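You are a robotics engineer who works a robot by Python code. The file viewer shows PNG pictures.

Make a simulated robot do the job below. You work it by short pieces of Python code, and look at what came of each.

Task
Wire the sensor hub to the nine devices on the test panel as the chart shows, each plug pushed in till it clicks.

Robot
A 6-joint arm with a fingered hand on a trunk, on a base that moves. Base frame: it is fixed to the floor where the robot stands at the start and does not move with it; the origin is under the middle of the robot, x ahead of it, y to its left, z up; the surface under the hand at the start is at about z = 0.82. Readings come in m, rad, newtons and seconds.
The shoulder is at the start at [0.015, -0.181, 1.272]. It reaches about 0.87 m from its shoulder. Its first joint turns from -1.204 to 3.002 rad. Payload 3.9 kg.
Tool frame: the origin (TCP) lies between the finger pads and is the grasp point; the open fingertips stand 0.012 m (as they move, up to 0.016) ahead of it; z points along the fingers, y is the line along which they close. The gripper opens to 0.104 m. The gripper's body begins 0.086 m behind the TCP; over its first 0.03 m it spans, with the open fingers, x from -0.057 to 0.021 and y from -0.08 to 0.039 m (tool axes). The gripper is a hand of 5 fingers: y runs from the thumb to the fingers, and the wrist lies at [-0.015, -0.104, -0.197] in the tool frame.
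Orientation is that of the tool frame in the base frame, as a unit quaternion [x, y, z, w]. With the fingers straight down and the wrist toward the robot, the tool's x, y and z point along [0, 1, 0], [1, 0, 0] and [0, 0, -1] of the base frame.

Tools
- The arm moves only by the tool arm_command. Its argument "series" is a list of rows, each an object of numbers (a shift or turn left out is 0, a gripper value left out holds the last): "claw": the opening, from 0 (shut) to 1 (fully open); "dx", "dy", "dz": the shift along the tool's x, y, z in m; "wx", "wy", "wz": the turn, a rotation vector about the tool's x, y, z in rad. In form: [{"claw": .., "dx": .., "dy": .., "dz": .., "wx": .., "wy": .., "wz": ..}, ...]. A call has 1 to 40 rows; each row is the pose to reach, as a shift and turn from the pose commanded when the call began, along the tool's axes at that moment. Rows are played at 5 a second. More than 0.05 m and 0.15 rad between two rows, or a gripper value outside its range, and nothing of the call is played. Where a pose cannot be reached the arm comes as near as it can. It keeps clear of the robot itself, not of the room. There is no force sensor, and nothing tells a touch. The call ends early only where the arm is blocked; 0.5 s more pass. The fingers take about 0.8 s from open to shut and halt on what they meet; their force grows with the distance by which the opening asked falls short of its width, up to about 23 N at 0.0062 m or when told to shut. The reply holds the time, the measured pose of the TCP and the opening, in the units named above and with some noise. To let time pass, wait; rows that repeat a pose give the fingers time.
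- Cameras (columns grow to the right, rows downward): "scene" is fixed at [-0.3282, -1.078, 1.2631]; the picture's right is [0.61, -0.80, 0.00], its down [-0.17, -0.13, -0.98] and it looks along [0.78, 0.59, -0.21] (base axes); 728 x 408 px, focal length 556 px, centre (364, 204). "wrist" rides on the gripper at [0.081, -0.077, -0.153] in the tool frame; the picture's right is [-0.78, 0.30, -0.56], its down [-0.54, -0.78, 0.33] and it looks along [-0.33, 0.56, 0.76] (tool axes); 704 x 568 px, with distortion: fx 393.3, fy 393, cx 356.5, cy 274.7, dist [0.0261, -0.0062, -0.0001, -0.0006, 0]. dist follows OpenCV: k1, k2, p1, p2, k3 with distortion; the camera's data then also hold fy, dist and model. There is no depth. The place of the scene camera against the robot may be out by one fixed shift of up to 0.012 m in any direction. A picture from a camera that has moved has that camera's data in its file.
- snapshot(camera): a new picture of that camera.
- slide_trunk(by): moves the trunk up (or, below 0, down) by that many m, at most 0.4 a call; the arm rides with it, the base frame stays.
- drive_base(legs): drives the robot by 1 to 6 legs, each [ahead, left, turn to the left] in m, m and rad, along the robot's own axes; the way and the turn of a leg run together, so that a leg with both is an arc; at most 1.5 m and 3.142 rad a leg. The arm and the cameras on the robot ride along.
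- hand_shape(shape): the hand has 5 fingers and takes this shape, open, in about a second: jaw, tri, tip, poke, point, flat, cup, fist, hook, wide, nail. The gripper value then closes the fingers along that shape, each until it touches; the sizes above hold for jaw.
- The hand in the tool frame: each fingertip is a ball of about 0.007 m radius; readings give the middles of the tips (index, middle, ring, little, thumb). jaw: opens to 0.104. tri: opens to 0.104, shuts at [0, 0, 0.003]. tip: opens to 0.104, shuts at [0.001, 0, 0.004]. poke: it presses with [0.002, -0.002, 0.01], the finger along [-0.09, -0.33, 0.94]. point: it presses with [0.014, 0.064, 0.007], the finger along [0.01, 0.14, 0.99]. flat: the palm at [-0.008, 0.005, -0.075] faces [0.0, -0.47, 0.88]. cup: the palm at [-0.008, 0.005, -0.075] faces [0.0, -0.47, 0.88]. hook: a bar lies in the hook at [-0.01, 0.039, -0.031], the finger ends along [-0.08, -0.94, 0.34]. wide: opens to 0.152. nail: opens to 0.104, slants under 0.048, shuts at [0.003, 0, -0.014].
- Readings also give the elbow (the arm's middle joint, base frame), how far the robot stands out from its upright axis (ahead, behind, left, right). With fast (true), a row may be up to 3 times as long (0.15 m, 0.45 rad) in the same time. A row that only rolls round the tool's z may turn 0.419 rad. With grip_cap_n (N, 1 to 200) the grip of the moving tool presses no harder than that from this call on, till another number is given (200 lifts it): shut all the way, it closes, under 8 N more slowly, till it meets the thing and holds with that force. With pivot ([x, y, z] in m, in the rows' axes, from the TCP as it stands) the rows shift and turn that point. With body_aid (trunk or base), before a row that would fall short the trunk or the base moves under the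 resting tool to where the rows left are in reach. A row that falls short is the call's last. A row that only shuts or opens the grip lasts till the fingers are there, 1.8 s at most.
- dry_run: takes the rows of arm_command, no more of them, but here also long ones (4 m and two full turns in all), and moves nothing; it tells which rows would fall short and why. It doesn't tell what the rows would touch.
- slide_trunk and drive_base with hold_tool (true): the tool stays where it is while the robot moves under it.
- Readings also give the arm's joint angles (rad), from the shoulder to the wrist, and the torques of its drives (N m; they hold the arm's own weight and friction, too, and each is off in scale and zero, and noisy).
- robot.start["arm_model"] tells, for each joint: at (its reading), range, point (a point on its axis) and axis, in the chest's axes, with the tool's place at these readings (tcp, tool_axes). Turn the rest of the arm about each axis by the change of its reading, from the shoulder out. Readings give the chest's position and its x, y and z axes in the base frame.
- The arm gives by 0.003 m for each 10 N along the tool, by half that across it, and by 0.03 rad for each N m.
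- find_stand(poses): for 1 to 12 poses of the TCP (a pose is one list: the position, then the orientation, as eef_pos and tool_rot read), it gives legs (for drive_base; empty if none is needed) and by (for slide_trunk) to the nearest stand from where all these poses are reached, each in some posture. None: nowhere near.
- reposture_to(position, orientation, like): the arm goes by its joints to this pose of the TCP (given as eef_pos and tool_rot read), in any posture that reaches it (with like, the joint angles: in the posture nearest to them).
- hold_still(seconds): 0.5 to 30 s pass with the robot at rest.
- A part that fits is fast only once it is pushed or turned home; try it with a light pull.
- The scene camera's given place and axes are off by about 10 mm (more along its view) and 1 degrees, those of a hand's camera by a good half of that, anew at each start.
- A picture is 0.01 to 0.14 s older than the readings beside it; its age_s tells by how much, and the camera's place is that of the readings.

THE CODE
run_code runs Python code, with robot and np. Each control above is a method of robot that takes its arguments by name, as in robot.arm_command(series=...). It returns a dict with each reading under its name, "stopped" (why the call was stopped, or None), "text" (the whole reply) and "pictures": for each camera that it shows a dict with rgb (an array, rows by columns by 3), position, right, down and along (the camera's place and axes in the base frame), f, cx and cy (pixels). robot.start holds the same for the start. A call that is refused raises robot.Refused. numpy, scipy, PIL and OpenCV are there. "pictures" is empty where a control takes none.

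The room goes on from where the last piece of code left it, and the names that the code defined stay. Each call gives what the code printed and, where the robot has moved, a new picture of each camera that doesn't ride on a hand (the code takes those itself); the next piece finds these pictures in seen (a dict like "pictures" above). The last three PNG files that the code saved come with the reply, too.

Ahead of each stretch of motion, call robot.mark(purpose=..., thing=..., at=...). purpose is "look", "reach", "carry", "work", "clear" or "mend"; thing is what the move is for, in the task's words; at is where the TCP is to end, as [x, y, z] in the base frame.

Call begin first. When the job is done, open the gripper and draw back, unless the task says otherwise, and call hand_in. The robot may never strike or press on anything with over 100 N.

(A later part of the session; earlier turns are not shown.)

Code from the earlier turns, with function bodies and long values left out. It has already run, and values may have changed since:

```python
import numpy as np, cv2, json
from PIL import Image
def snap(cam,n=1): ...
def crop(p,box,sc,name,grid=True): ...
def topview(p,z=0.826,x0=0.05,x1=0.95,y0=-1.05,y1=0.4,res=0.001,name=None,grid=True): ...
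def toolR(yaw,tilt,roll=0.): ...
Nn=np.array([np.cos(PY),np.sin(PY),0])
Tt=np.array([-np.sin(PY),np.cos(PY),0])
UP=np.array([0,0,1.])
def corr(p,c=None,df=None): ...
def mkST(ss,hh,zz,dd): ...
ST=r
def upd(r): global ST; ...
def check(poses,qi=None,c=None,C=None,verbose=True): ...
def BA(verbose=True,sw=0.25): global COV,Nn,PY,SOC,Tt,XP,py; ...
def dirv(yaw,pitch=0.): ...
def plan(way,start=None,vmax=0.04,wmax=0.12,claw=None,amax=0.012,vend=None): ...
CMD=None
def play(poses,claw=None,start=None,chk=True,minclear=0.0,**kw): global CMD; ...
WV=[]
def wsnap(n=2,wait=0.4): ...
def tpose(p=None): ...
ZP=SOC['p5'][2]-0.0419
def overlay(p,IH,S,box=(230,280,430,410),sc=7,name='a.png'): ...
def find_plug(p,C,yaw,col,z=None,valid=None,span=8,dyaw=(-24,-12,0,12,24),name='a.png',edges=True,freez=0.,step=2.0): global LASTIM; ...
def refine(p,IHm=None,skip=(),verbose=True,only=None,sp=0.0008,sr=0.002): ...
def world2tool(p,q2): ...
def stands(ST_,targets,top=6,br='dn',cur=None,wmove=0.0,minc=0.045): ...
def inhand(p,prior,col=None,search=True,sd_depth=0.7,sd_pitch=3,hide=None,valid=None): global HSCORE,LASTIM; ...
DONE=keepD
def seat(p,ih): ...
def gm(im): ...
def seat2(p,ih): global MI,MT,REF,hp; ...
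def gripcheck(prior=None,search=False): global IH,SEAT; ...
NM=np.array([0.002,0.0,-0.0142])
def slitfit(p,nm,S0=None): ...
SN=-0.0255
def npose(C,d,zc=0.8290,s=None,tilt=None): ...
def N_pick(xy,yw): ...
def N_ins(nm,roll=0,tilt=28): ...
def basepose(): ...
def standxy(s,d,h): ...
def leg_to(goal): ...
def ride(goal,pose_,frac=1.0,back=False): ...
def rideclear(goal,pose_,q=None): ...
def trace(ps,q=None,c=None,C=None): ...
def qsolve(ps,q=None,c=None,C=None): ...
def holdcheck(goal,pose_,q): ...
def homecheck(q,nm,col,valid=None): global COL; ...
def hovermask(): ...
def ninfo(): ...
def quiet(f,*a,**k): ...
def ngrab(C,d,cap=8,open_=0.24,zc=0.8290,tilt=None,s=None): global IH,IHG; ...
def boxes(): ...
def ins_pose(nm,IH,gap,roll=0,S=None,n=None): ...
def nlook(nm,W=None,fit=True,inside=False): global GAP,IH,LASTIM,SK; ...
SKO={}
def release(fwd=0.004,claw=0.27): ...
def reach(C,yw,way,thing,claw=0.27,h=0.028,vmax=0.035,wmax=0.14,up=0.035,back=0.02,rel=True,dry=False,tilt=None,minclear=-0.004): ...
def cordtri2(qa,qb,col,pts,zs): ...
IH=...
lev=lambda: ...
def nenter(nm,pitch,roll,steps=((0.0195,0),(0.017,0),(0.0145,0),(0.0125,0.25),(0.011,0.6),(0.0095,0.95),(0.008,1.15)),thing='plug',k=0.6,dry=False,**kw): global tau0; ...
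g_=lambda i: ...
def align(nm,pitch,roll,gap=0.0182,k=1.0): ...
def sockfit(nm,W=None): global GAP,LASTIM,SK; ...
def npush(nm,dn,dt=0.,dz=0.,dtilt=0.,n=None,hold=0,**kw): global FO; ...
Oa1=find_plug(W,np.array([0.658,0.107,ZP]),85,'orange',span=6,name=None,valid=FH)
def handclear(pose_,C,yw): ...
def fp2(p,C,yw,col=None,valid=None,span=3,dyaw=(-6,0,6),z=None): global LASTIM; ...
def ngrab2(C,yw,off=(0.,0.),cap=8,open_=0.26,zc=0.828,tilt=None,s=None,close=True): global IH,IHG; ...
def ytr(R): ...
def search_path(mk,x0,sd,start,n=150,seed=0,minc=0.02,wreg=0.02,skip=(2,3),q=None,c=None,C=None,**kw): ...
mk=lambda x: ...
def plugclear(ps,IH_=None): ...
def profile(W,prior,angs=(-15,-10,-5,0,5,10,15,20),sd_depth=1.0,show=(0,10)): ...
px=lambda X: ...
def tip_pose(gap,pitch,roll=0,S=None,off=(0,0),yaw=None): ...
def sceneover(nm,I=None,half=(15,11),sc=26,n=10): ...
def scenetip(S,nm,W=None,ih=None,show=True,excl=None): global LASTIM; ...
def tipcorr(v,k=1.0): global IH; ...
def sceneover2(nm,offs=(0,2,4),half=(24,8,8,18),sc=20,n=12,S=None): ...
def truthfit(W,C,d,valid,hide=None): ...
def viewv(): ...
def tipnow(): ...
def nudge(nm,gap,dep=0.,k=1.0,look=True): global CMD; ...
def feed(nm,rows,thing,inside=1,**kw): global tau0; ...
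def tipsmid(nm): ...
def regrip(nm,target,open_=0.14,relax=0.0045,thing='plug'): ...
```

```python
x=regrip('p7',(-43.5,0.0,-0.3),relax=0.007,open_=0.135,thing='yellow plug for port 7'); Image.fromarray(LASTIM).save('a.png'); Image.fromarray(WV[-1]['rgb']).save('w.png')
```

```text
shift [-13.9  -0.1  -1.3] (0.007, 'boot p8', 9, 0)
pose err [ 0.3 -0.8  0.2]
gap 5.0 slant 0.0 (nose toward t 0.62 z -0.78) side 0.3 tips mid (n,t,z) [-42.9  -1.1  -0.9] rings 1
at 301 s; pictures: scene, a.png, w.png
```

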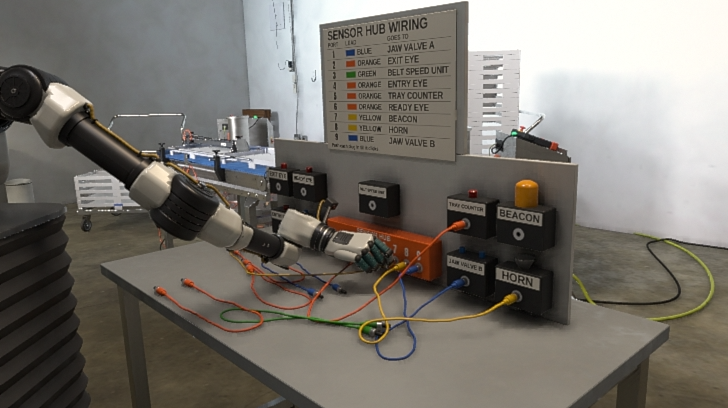

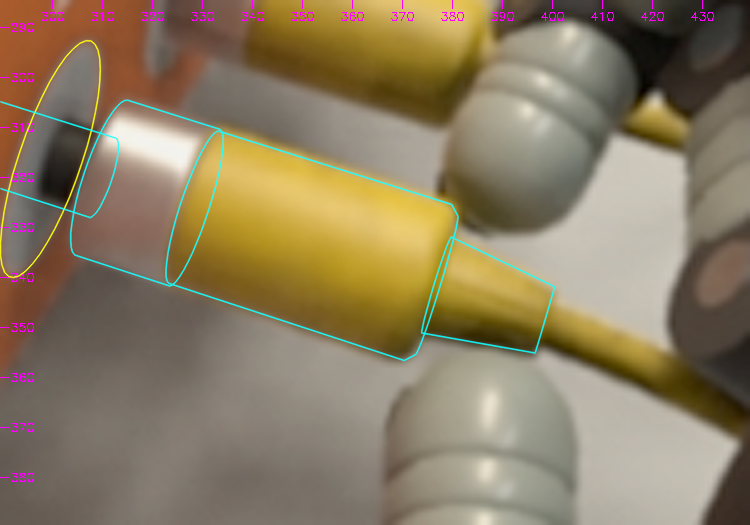

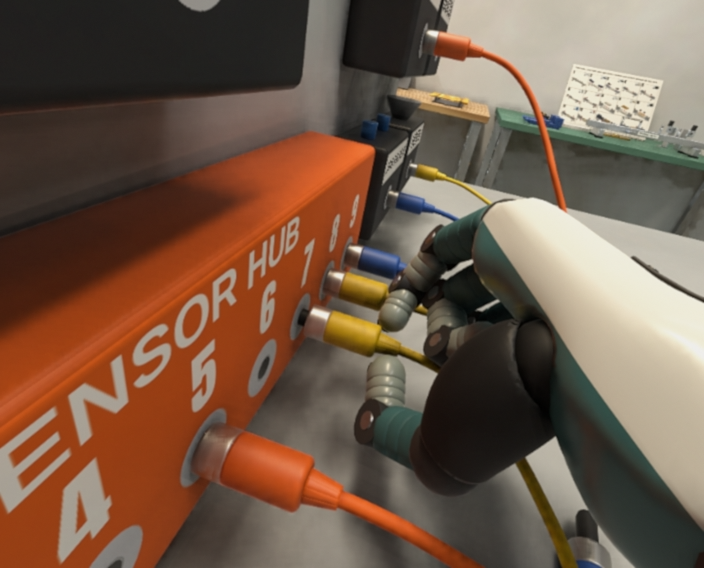

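```python
print(ST['fingertips']); tau0=ST['joint torques']; r=upd(robot.arm_command(series=[{'claw':0.0}],grip_cap_n=18)); print(r['fingertips'])
x=npush('p7',0.013,0.0012,0.0006,n=4,claw=0,grip_cap_n=24); Image.fromarray(LASTIM).save('a.png'); print(ST['finger_gap'],ST['fingertips'])
```

```text
[[0.0032, 0.0131, -0.0141], [-0.0092, -0.0033, -0.0562], [-0.0254, -0.0048, -0.0646], [-0.0374, -0.0061, -0.0703], [-0.0002, -0.0138, -0.0159]]
[[0.003, 0.0099, -0.013], [-0.0088, -0.0042, -0.0524], [-0.0253, -0.007, -0.0596], [-0.0362, -0.0078, -0.0656], [0.002, -0.0124, -0.0147]]
t 303.0 force [13.   5.2  3.3] pose err [-6.6 -5.7 -2.8] clear (0.001, 'plug p8', 9, 0)
gap -0.0 slant 2.1 (nose toward t 0.62 z -0.79) side 0.0 tips mid (n,t,z) [-35.1  -3.4  -3.6] rings 1
0.0049 [[0.0041, 0.0081, -0.0141], [-0.0093, -0.0032, -0.0591], [-0.0238, -0.0054, -0.0658], [-0.037, -0.0051, -0.0705], [0.0007, -0.0102, -0.0153]]
at 303 s; pictures: scene, a.png
```

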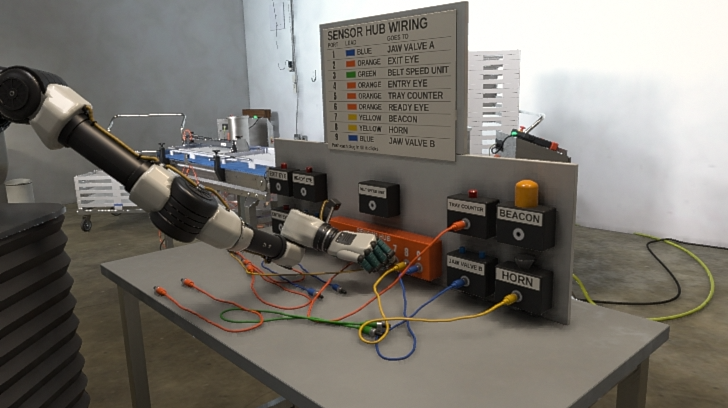

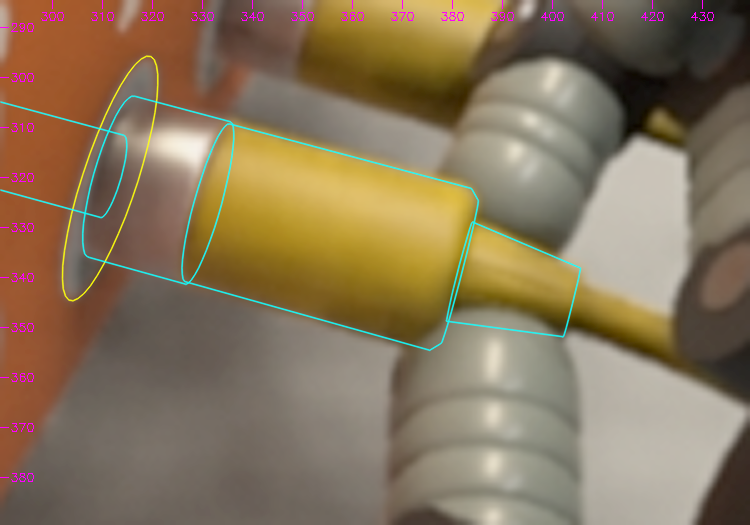

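```python
x=npush('p7',-0.0115,-0.0015,-0.0007,n=3,claw=0,grip_cap_n=24); Image.fromarray(LASTIM).save('a.png'); print(ST['finger_gap'],ST['fingertips']); Image.fromarray(WV[-1]['rgb']).save('w.png')
```

```text
t 304.6 force [-3.4  5.4  9.1] pose err [ 0.7 -2.3 -5.5] clear (0.0, 'boot p8', 9, 0)
gap -0.2 slant 2.5 (nose toward t 0.61 z -0.79) side -0.1 tips mid (n,t,z) [-39.7  -2.5  -4.7] rings 1
0.0 [[0.0045, 0.0044, -0.0148], [-0.0093, -0.0032, -0.0591], [-0.0238, -0.0054, -0.0658], [-0.037, -0.0051, -0.0705], [0.0021, -0.0062, -0.0163]]
at 305 s; pictures: scene, a.png, w.png
```

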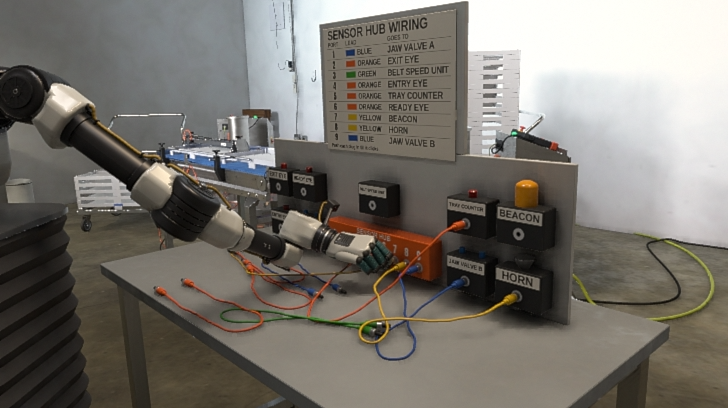

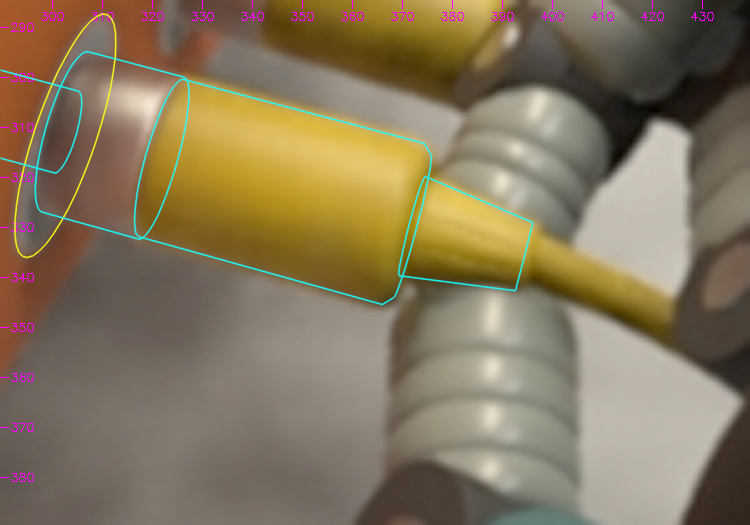

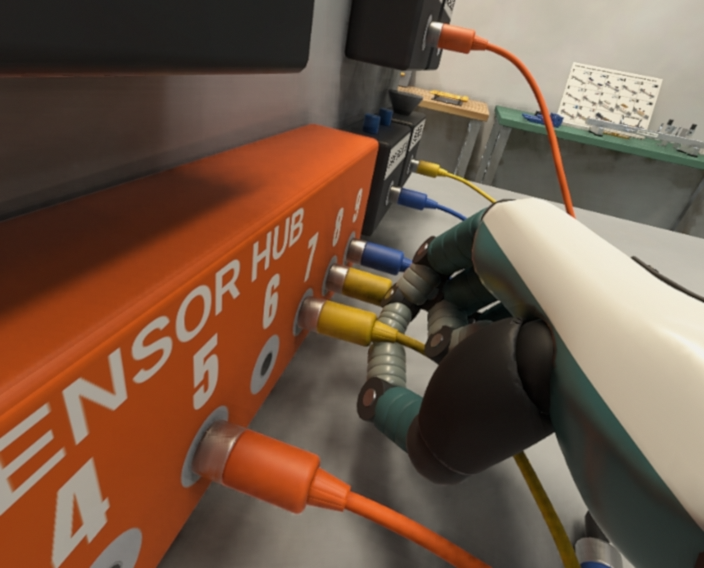

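```python
DONE.append('p7')
robot.mark(purpose='clear',thing='yellow plug in port 7',at=(tpose()[0]+UP*0.03).tolist())
c0=CMD; a=(c0[0]-UP*0.002-Tt*0.001,c0[1]); b=(a[0]-Nn*0.008-a[1][:,2]*0.012,a[1]); c=(a[0]-Nn*0.015-a[1][:,2]*0.04,a[1])
print(check([a,b,c],verbose=False))
quiet(play,[a,a,a,b,c],start=c0,claw=[0.08,0.18,0.22,0.24,0.27],minclear=-0.004,grip_cap_n=12); W=wsnap(); S=snap('scene',8)
Image.fromarray(W['rgb']).save('w.png'); crop(S,(170,215,350,330),7,'s.png'); topview(corr(S),x0=0.25,x1=0.9,y0=-0.8,y1=0.35,name='tv.png');
```

```text
{'err': 0.0, 'margin': 0.31, 'sv': 0.049, 'jump': 0.22, 'clear': (0.004, 'boot p8', 9, 0), 'q': array([-0.48,  1.07,  0.  ,  1.4 , -0.07, -1.46,  2.69])}
at 306 s; pictures: scene, w.png, s.png, tv.png
```

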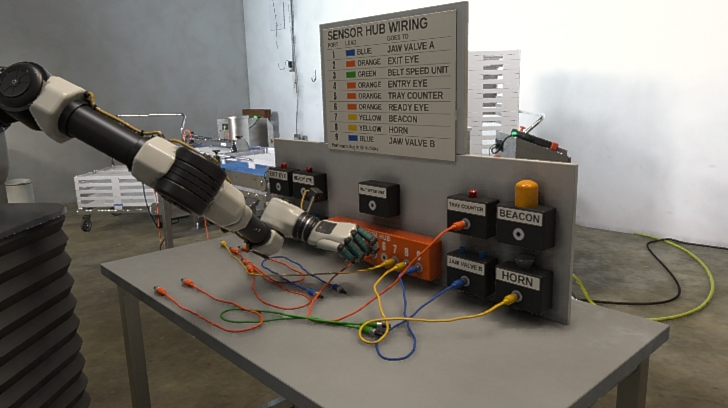

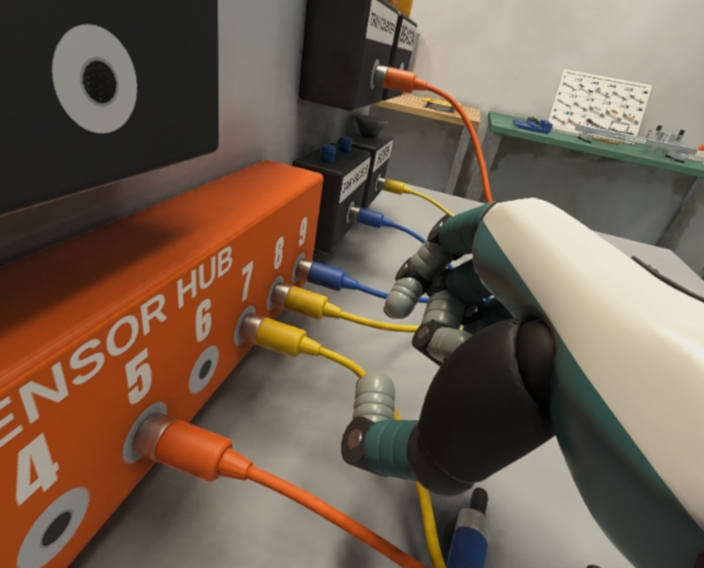

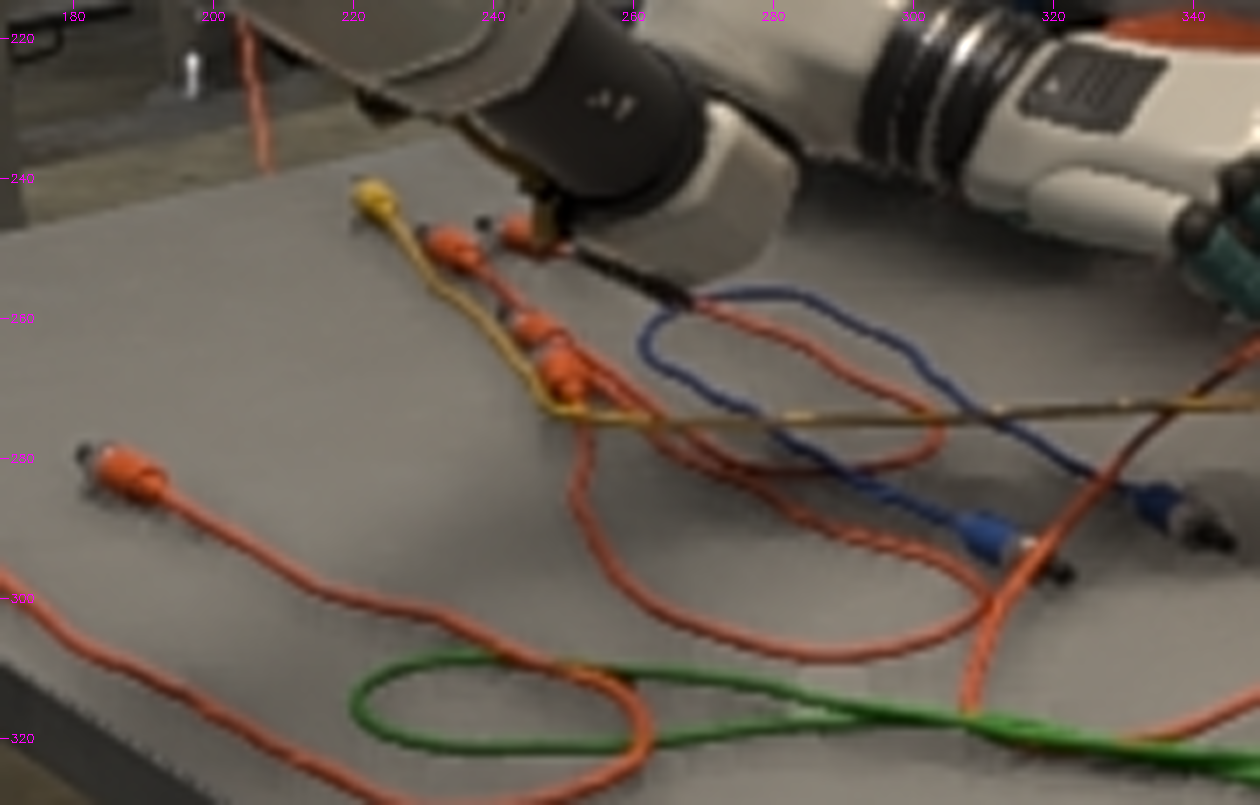

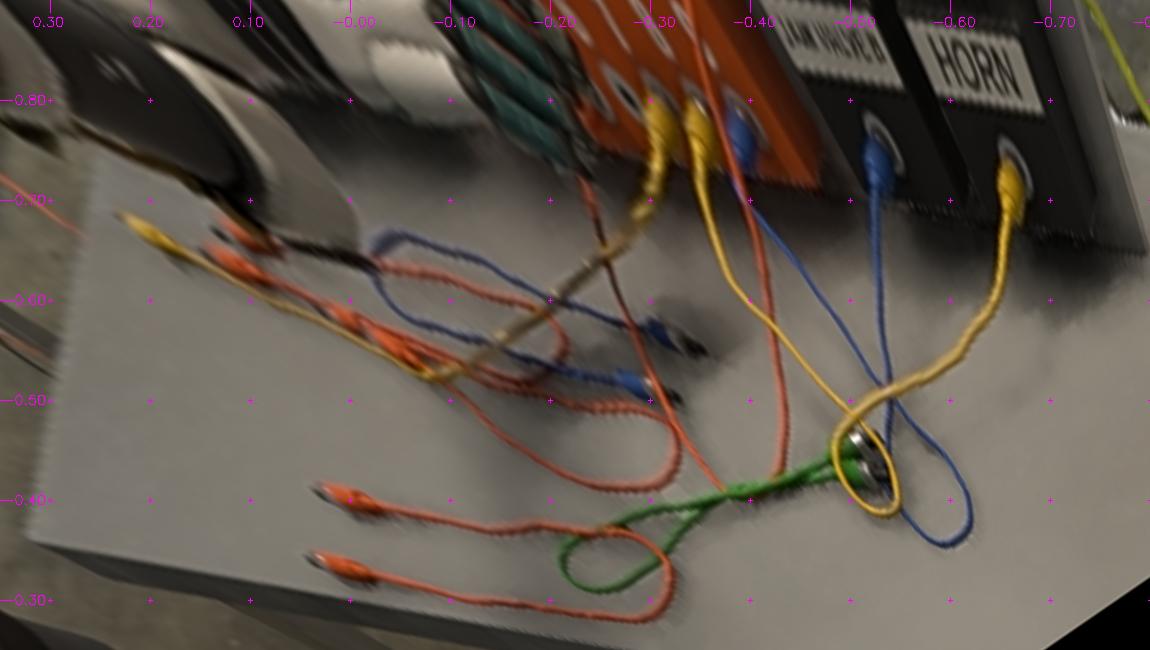

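```python
S=snap('scene',12); crop(S,(280,295,430,370),10,'s.png'); 
W=WV[123]; crop(W,(560,0,704,200),6,'w.png');
print(robot.start['arm_model'])
```

```text
{'at': [-0.45518, 2.1773, 0.0, 2.19475, 0.83497, -0.5058, 1.45735], 'range': [[-1.15192, 2.96706], [-0.40143, 2.56563], [0.0, 0.0], [0.03491, 2.51327], [-2.86234, 2.86234], [-2.00713, 2.00713], [-3.00197, 3.00197]], 'point': [[0.0391, -0.1072, 0.0014], [0.0391, -0.1769, 0.0017], [0.0639, -0.2582, 0.0528], [0.1487, -0.4482, 0.159], [0.227, -0.4218, 0.1001], [0.3954, -0.3301, 0.0026], [0.4294, -0.3304, -0.0407]], 'axis': [[-0.0001, -1.0, 0.0035], [-0.8985, 0.0016, 0.439], [0.0, 0.0, 0.0], [0.3607, 0.5726, 0.7362], [0.5831, 0.4777, -0.6572], [0.7817, -0.1096, 0.6139], [0.6173, -0.0044, -0.7867]], 'slides': [False, False, False, False, False, False, False], 'tcp': [0.5037, -0.3162, -0.1927], 'tool_axes': [[-0.0001, 1.0, -0.0057], [0.9998, 0.0002, 0.0195], [0.0195, -0.0057, -0.9998]]}
at 306 s; pictures: s.png, w.png
```

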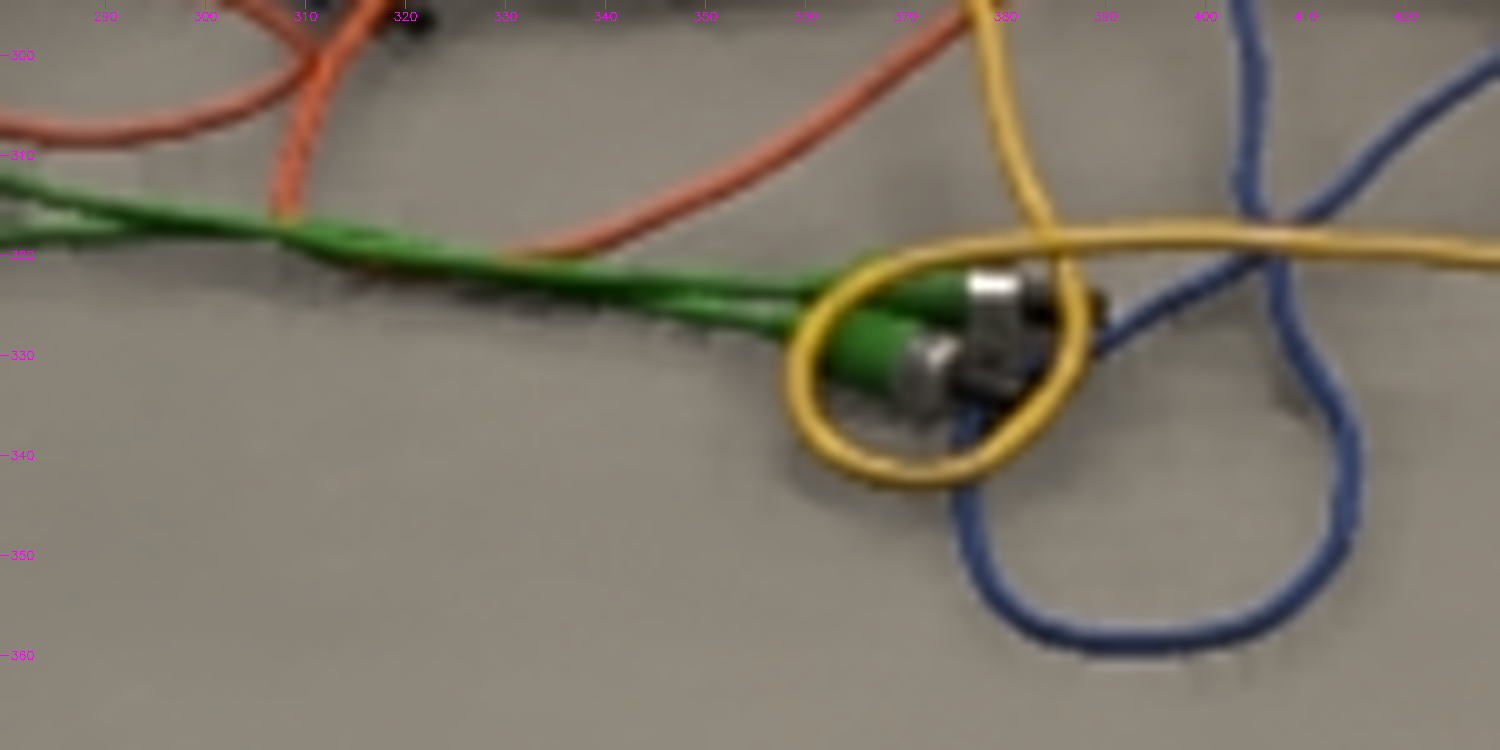

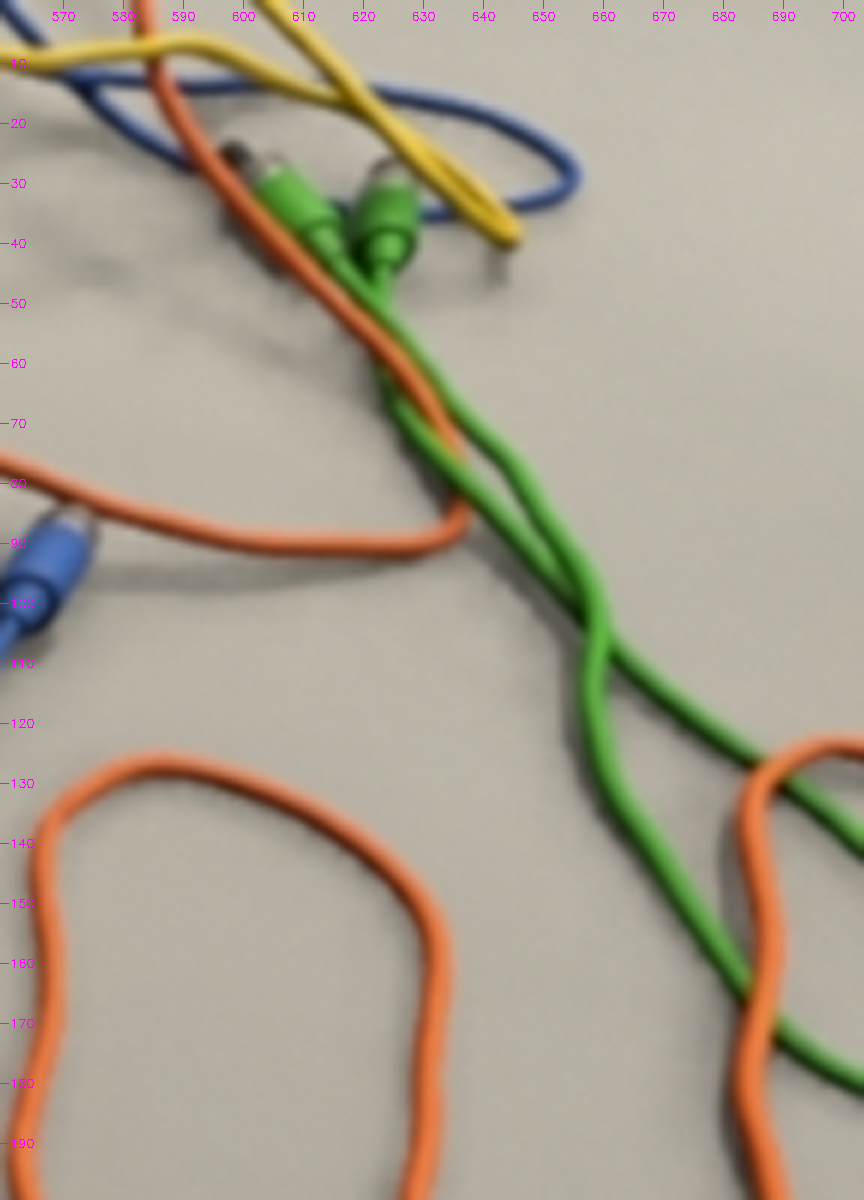

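```python
Gw=mkST(np.arange(-0.7,0.42,0.05),np.arange(-70,71,10),[-0.01,-0.12,0.06],[0.02,-0.06])
print(len(Gw))
for nm_,xy,yw in (('G',(0.43,-0.52),-75),('G',(0.41,-0.52),-100),('BL',(0.555,-0.34),-112),('BL',(0.505,-0.315),-106)):
    for br in ('dn','up','up+'):
        print(nm_,yw,br); _,Q=stands(Gw,N_pick(xy,yw),top=2,br=br,minc=0.03); print('   q',Q[0,0].round(2))
```

```text
2070
G -75 dn
s 0.20 d 0.02 h -20 z -0.12 margins [0.31 0.28] clear [0.06 0.1 ]
s 0.25 d 0.02 h -10 z -0.12 margins [0.27 0.32] clear [0.06 0.1 ]
   q [ 1.11  0.25  0.    0.44 -0.64 -1.61  2.51]
G -75 up
s -0.10 d 0.02 h 20 z -0.12 margins [0.36 0.38] clear [0.11 0.16]
s 0.05 d 0.02 h 10 z -0.12 margins [0.32 0.38] clear [0.09 0.14]
   q [-0.79  2.19  0.    2.    1.77 -1.32 -2.28]
G -75 up+
s -0.20 d 0.02 h 30 z -0.12 margins [0.33 0.4 ] clear [0.09 0.09]
s -0.30 d 0.02 h 40 z -0.12 margins [0.32 0.43] clear [0.08 0.09]
   q [-0.82  2.12  0.    1.67 -1.25  1.38  0.64]
G -100 dn
s -0.40 d 0.02 h 70 z 0.06 margins [0.31 0.3 ] clear [0.13 0.14]
s -0.20 d -0.06 h 60 z 0.06 margins [0.27 0.27] clear [0.11 0.13]
   q [-0.49  1.01  0.    1.5   1.57 -1.7  -1.75]
G -100 up
s -0.20 d 0.02 h 30 z -0.12 margins [0.37 0.31] clear [0.12 0.13]
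s -0.10 d 0.02 h 20 z -0.12 margins [0.29 0.41] clear [0.11 0.13]
   q [-0.79  2.2   0.    1.87  2.25 -1.28 -2.09]
G -100 up+
s -0.30 d 0.02 h 40 z -0.12 margins [0.34 0.35] clear [0.06 0.06]
s -0.40 d 0.02 h 50 z -0.12 margins [0.33 0.39] clear [0.05 0.06]
   q [-0.81  1.98  0.    1.56 -0.94  1.44  0.91]
BL -112 dn
s -0.20 d 0.02 h 70 z -0.01 margins [0.16 0.17] clear [0.02 0.02]
s -0.10 d 0.02 h 60 z -0.01 margins [0.07 0.22] clear [0.02 0.02]
   q [-0.26  1.18  0.    1.05  1.75 -1.85 -1.93]
BL -112 up
s -0.15 d 0.02 h 50 z -0.12 margins [0.12 0.3 ] clear [0.01 0.02]
s -0.25 d 0.02 h 60 z -0.12 margins [0.03 0.25] clear [0.02 0.02]
   q [-1.04  2.18  0.    1.21  2.74 -1.49 -2.26]
BL -112 up+
s -0.10 d 0.02 h 50 z -0.12 margins [0.19 0.15] clear [-0.06 -0.06]
s 0.05 d 0.02 h 40 z -0.12 margins [0.08 0.16] clear [-0.06 -0.06]
   q [-0.96  1.84  0.    0.99 -0.74  1.64  0.67]
BL -106 dn
s -0.15 d 0.02 h 70 z 0.06 margins [0.28 0.31] clear [0.08 0.09]
s 0.00 d 0.02 h 60 z 0.06 margins [0.3  0.25] clear [0.07 0.08]
   q [-0.41  1.03  0.    1.19  1.6  -1.73 -1.93]
BL -106 up
s -0.05 d 0.02 h 40 z -0.12 margins [0.3  0.31] clear [0.07 0.08]
s 0.10 d 0.02 h 30 z -0.12 margins [0.3  0.25] clear [0.06 0.08]
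   q [-0.85  2.16  0.    1.59  2.45 -1.36 -2.15]
BL -106 up+
s 0.10 d 0.02 h 30 z -0.12 margins [0.22 0.25] clear [-0. -0.]
s -0.05 d 0.02 h 40 z -0.12 margins [0.25 0.3 ] clear [-0.01 -0.02]
   q [-0.93  1.95  0.    1.14 -0.97  1.56  0.49]
at 306 s; pictures: none, as the robot has not moved
```

```python
C2,yw2=find_plug(S,np.array([0.678,0.215,ZP]),52,'yellow',span=16,edges=False,name='a.png')
gp,gR=npose(C2,dirv(np.radians(yw2)),zc=0.828); st=CMD
mk=lambda x:[(np.array([x[0],-0.2,x[1]]),toolR(x[2],x[3],x[4])),(np.array([x[5],0.05,x[6]]),toolR(x[7],x[8],x[9])),(gp+UP*0.065-dirv(np.radians(yw2))*0.01,gR),(gp+UP*0.03,gR)]
ps,x=search_path(mk,[0.645,0.92,-2,28,-15, 0.65,0.92,28,28,-5],[.015,.01,6,4,6]*2,st,n=100,vmax=0.04,wmax=0.14,amax=0.012,vend=0.01); trace(ps[::2])
```

```text
plug at [0.661  0.1958 0.8287] yaw 62.1 shift [-13.9 -21.2] 
cost 0.27 [  0.647   0.92   -2.     27.837 -16.687   0.652   0.919  29.249  27.624  -5.368] 19 rows
{'err': 0.0001, 'margin': 0.3, 'sv': 0.05, 'jump': 0.11, 'clear': (0.023, 'table', 4, 18), 'q': array([ 0.22,  0.17,  0.  ,  1.6 , -0.24, -1.1 ,  1.31])}
0 [ 0.614 -0.364  0.888] e 0.0000 [-0.45  1.06  0.    1.41 -0.07 -1.47  2.66] (0.037, 'boot p5', 11)
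1 [ 0.625 -0.308  0.899] e 0.0000 [-0.34  1.02  0.    1.51 -0.08 -1.57  2.55] (0.056, 'boot p5', 11)
2 [ 0.64  -0.233  0.913] e 0.0000 [-0.14  0.88  0.    1.59 -0.18 -1.68  2.34] (0.066, 'hub', 9)
3 [ 0.648 -0.156  0.92 ] e 0.0000 [ 0.    0.72  0.    1.66 -0.29 -1.71  2.16] (0.07, 'hub', 9)
4 [ 0.649 -0.078  0.92 ] e 0.0000 [ 0.08  0.56  0.    1.73 -0.38 -1.66  1.99] (0.076, 'A', 9)
5 [ 0.651 -0.     0.919] e 0.0000 [ 0.16  0.4   0.    1.75 -0.45 -1.59  1.82] (0.075, 'table', 16)
6 [0.651 0.069 0.912] e 0.0000 [ 0.2   0.28  0.    1.76 -0.44 -1.48  1.65] (0.068, 'table', 16)
7 [0.649 0.125 0.894] e 0.0000 [ 0.2   0.23  0.    1.75 -0.33 -1.32  1.46] (0.067, 'table', 16)
8 [0.648 0.17  0.872] e 0.0001 [ 0.22  0.19  0.    1.69 -0.21 -1.19  1.29] (0.05, 'table', 4)
9 [0.652 0.178 0.845] e 0.0000 [ 0.22  0.17  0.    1.6  -0.24 -1.1   1.31] (0.023, 'table', 4)
at 306 s; pictures: a.png
```

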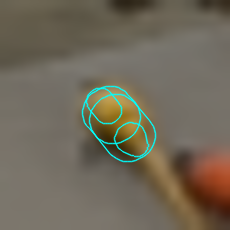

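```python
C2=np.array([0.668,0.204,ZP]); yw2=58; gp,gR=npose(C2,dirv(np.radians(yw2)),zc=0.828)
ps=plan([(np.array([x[0],-0.2,x[1]]),toolR(x[2],x[3],x[4])),(np.array([x[5],0.05,x[6]]),toolR(x[7],x[8],x[9])),(gp+UP*0.075-dirv(np.radians(yw2))*0.02,gR),(gp+UP*0.045,gR)],start=st,vmax=0.04,wmax=0.14,amax=0.012,vend=0.01)
robot.mark(purpose='reach',thing='yellow plug for the beacon',at=gp.tolist())
quiet(play,ps,start=st,claw=0.27); W=wsnap(); Image.fromarray(W['rgb']).save('w.png'); S=snap('scene',6); crop(S,(170,215,350,330),7,'s.png')
topview(corr(W),x0=0.55,x1=0.8,y0=0.0,y1=0.3,res=0.0004,name='tw.png');
```

```text
at 311 s; pictures: scene, w.png, s.png, tw.png
```

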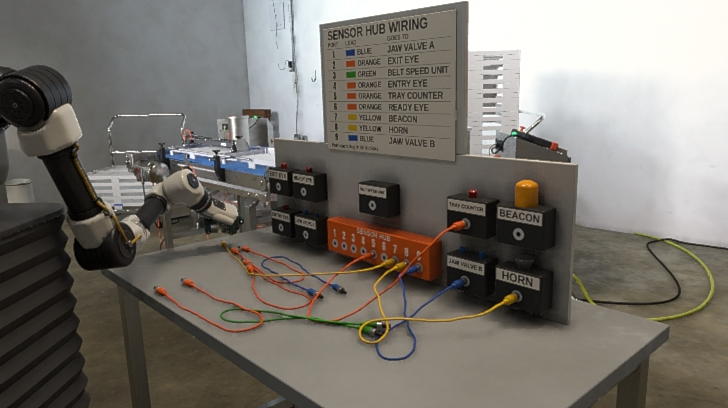

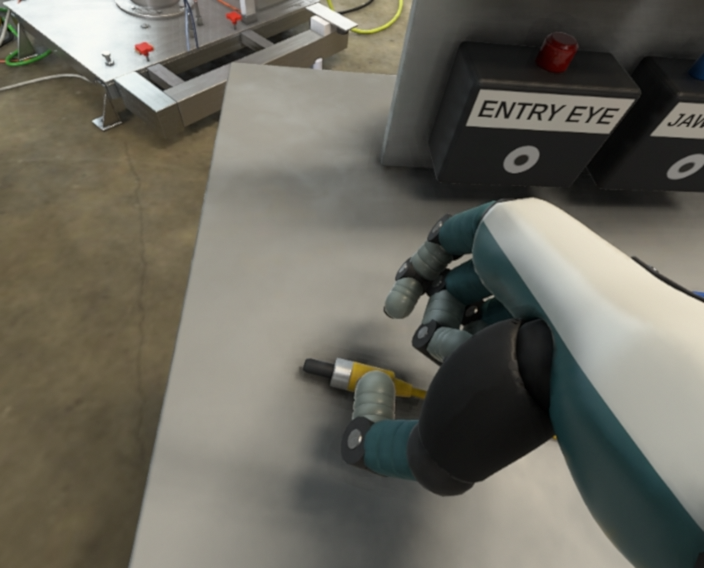

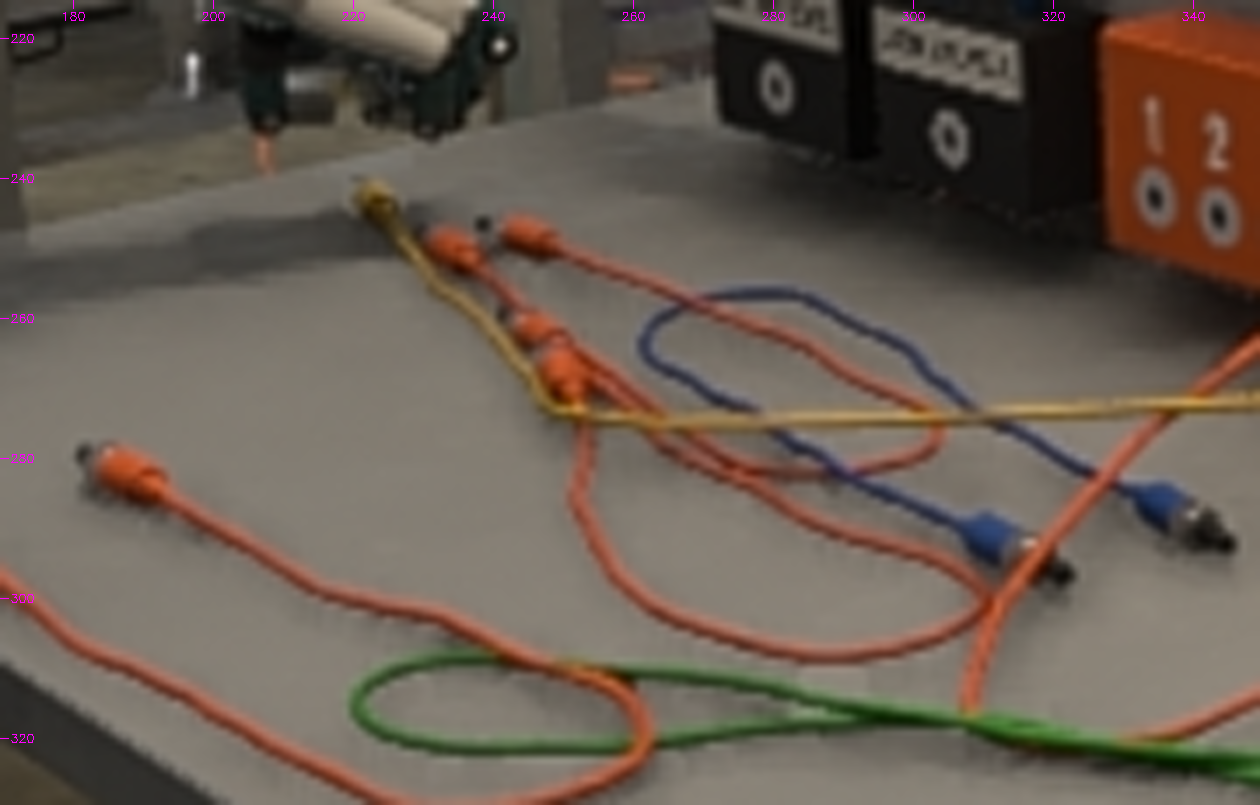

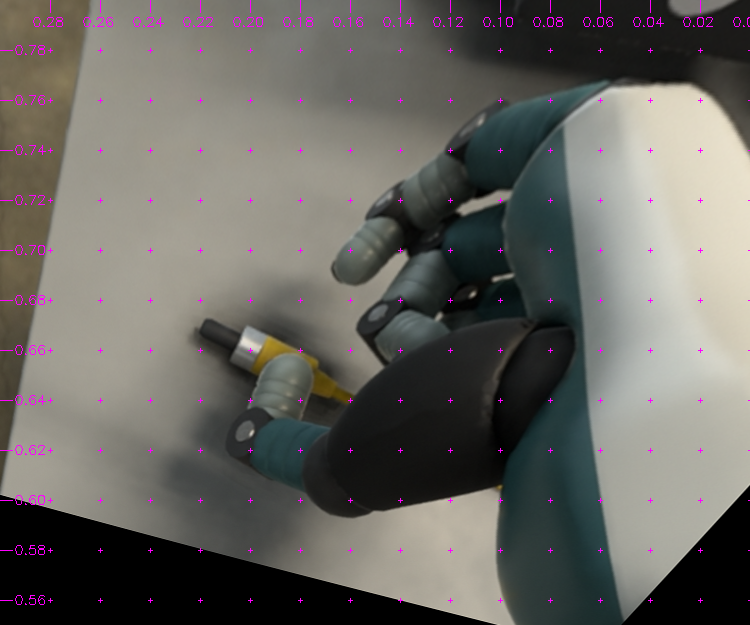

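```python
C2,yw2=fp2(W,np.array([0.663,0.204,ZP]),61,span=3); Image.fromarray(LASTIM).save('a.png')
Oa2n=find_plug(S,np.array([0.63,0.127,ZP]),68,'orange',span=8,edges=False,name='b.png'); Oa1n=find_plug(S,Oa1[0],Oa1[1],'orange',span=6,edges=False,name='c.png')
for tl in (29,25):
    g=npose(C2,dirv(np.radians(yw2)),zc=0.828,tilt=tl); print(tl,handclear(g,*Oa2n),handclear(g,*Oa1n))
```

```text
plug at [0.6618 0.2053 0.8287] yaw 63.9 shift [-0.2  0.8] inliers 78
plug at [0.6237 0.1219 0.8287] yaw 95.3 shift [ 3.5 -6.5] 
plug at [0.6588 0.1114 0.8287] yaw 82.8 shift [1.  0.8] 
29 [(np.float64(8.0), 3), (np.float64(4.9), 3), (np.float64(20.8), 5)] [(np.float64(1.2), 3), (np.float64(2.8), 3), (np.float64(33.5), 3)]
25 [(np.float64(8.3), 3), (np.float64(5.2), 3), (np.float64(26.3), 5)] [(np.float64(1.5), 3), (np.float64(3.1), 3), (np.float64(33.7), 3)]
at 311 s; pictures: a.png, b.png, c.png
```

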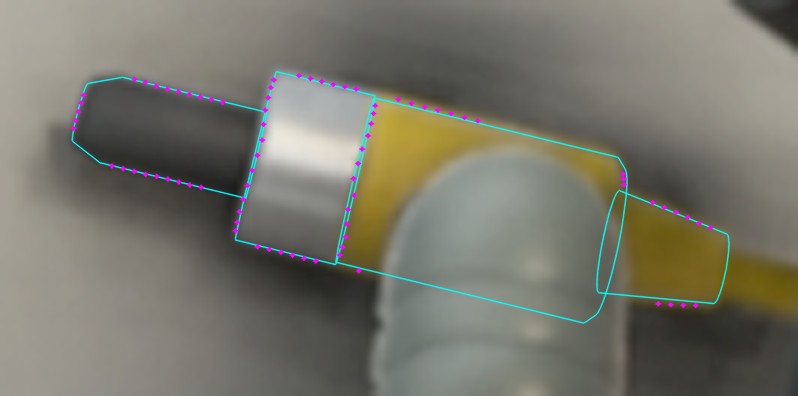

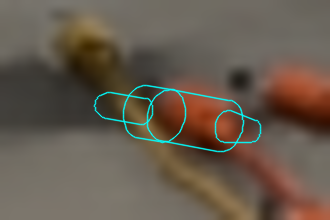

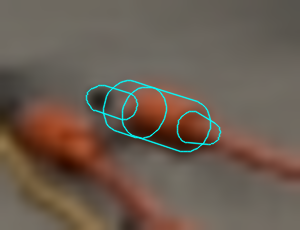

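```python
W=ngrab2(C2,yw2,off=(0.001,0.0),tilt=27,close=False,open_=0.25); Image.fromarray(W['rgb']).save('w.png')
Cc,yc=fp2(W,C2,yw2,span=2); P,R=tpose(); G_=Cc+dirv(np.radians(yc))*SN; print((R.T@(G_-P)*1e3).round(1),NM,ST['fingertips'])
```

```text
curled tips [[-9.0, -4.0, -47.0], [-25.0, -7.0, -56.0], [-36.0, -8.0, -62.0]] pos err [-0.9 -1.2  2.4]
plug at [0.663  0.2044 0.8287] yaw 64.1 shift [ 1.2 -0.9] inliers 89
[  1.9  -0.1 -13.1] [ 0.002   0.     -0.0142] [[0.0021, 0.0202, -0.0136], [-0.0089, -0.0041, -0.047], [-0.0249, -0.0074, -0.0564], [-0.0364, -0.0084, -0.0618], [0.002, -0.0207, -0.0151]]
at 313 s; pictures: scene, w.png
```

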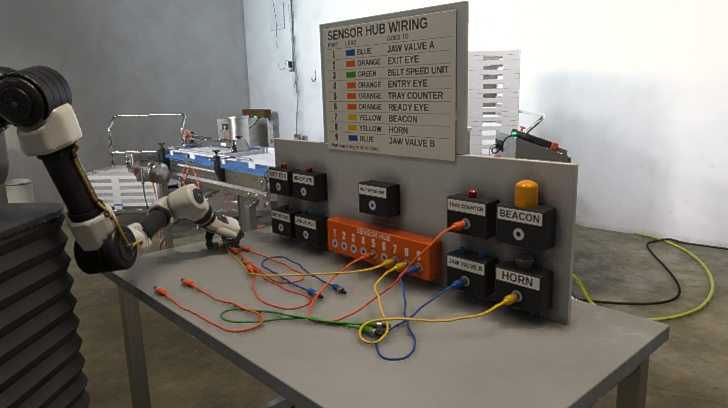

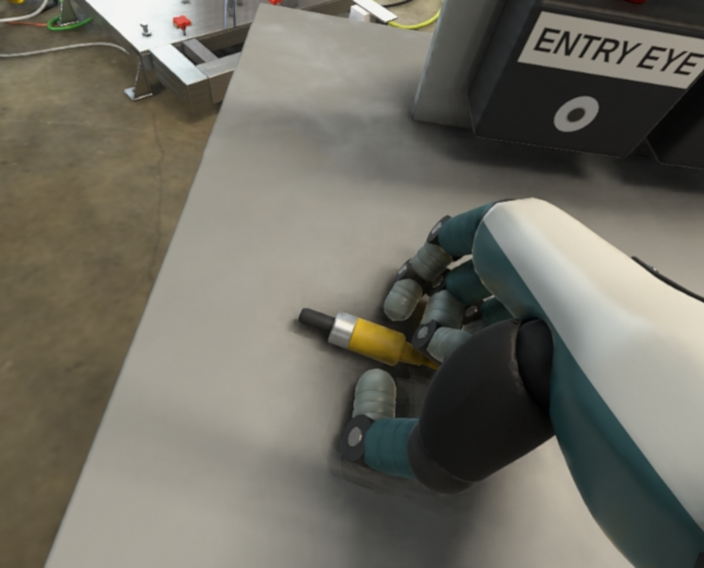

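```python
def nclose(C,yw,dz=0.,cap=8):
    global IH,IHG
    if dz: quiet(play,[(CMD[0]+UP*dz,CMD[1])],start=CMD,minclear=-0.016)
    r=upd(robot.arm_command(series=[{'claw':0.0}],grip_cap_n=cap)); W=wsnap(wait=0.2); P,R=tpose(); print('tcp off',((P-CMD[0])*1e3).round(1))
    IH=quiet(inhand,W,(R.T@(C+UP*0.002-P),R.T@dirv(np.radians(yw))),sd_depth=1,sd_pitch=1.5); IHG=IH; ninfo(); print('score %.0f'%HSCORE); return W
W=nclose(Cc,yc,dz=-0.0018); overlay(W,IH,SOC['p7'],box=(265,280,435,390),sc=5,name='a.png')
insB=N_ins('BEACON',0,28)
G2=mkST(np.arange(-0.4,0.1,0.025),np.arange(-30,51,4),[-0.01],[0.02,-0.02])
ov=[(np.array([0.47,-0.80,0.99]),toolR(-20,27,0))]
stands(G2,insB+ov,top=6,cur=(0.15,-0.02,34,-0.01),wmove=0.3,minc=0.03);
```

```text
tcp off [ 0.7 -2.3  1.9]
t 315.1 plug z 0.8296 tips above plug -0.9 -0.4 tips s -25.9 y plug -2.4 tips 10.9 -13.1 level at tilt 26.8 yaw 0.5 reading 8.9
score 63
s -0.10 d 0.02 h 2 z -0.01 margins [0.59 0.57 0.54] clear [0.11 0.06 0.16]
s -0.12 d 0.02 h -2 z -0.01 margins [0.59 0.58 0.54] clear [0.11 0.06 0.15]
s -0.12 d 0.02 h 2 z -0.01 margins [0.55 0.64 0.52] clear [0.11 0.06 0.16]
s -0.07 d 0.02 h 2 z -0.01 margins [0.64 0.5  0.51] clear [0.11 0.06 0.15]
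s -0.10 d 0.02 h -2 z -0.01 margins [0.63 0.51 0.6 ] clear [0.11 0.06 0.15]
s -0.15 d 0.02 h -6 z -0.01 margins [0.61 0.56 0.52] clear [0.11 0.06 0.15]
at 315 s; pictures: scene, a.png
```

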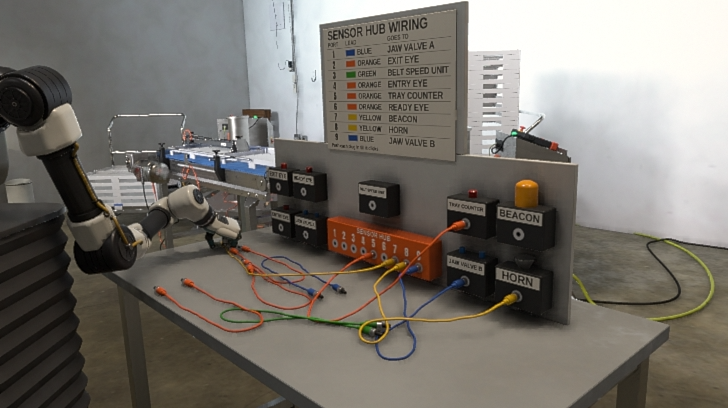

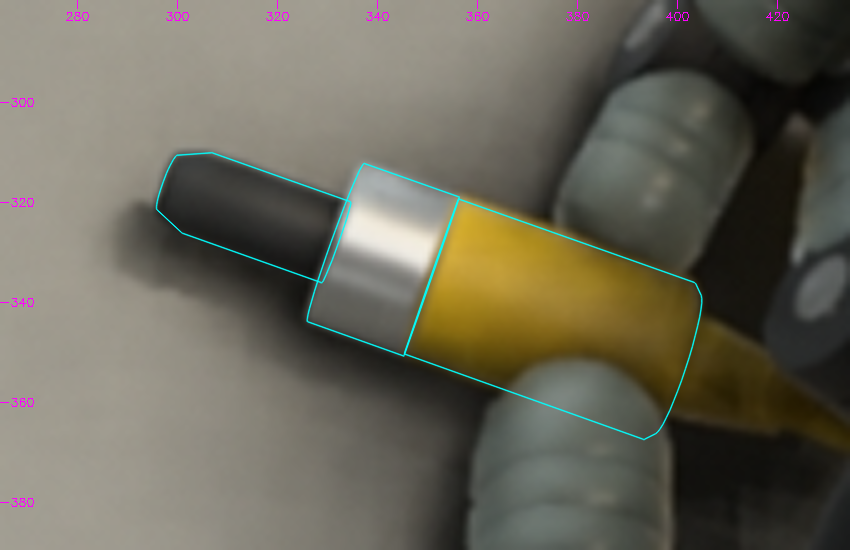

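```python
goal=standxy(-0.10,0.02,2); c0=CMD
post=(np.array([0.53,-0.50,1.02]),toolR(-4,27,0)); pre=ride(goal,post,back=True); print(pre[0],ytr(pre[1]))
ps=plan([(c0[0]+UP*0.05-dirv(np.radians(64))*0.012,c0[1]),(np.array([0.60,0.10,0.96]),toolR(45,27,0)),pre],start=c0,vmax=0.035,wmax=0.12,amax=0.01); o=check(ps); print(len(ps),rideclear(goal,pre,o['q']))
robot.mark(purpose='carry',thing='yellow plug for the beacon',at=(SOC['BEACON']-Nn*0.05).tolist())
quiet(play,ps,start=c0,claw=0,grip_cap_n=10,minclear=-0.014)
r=upd(robot.drive_base(legs=[leg_to(goal)])); print(r['stopped'],r['time_s'],basepose())
W=wsnap(); IH=quiet(inhand,W,IH,sd_depth=1.5,sd_pitch=3); ninfo(); print(HSCORE); Image.fromarray(W['rgb']).save('w.png')
S=snap('scene',4); Image.fromarray(S['rgb'][130:390,130:620]).resize((1470,780),Image.BICUBIC).save('s.png')
```

```text
[0.6672 0.0914 1.02  ] [28.0337 27.      0.    ]
{'err': 0.0001, 'margin': 0.2, 'sv': 0.1, 'jump': 0.12, 'clear': (0.001, 'table', 4, 0), 'q': array([ 0.5 ,  0.25,  0.  ,  1.77, -0.45, -1.81,  1.55])}
11 (0.058, 'READY', 10)
None 321.0 [ 0.0024 -0.1039  0.031 ]
t 321.0 plug z 1.0358 tips above plug 0.4 1.7 tips s -25.9 y plug -1.9 tips 9.7 -13.1 level at tilt 20.9 yaw -0.4 reading 8.5
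74.66506730085646
at 321 s; pictures: scene, w.png, s.png
```

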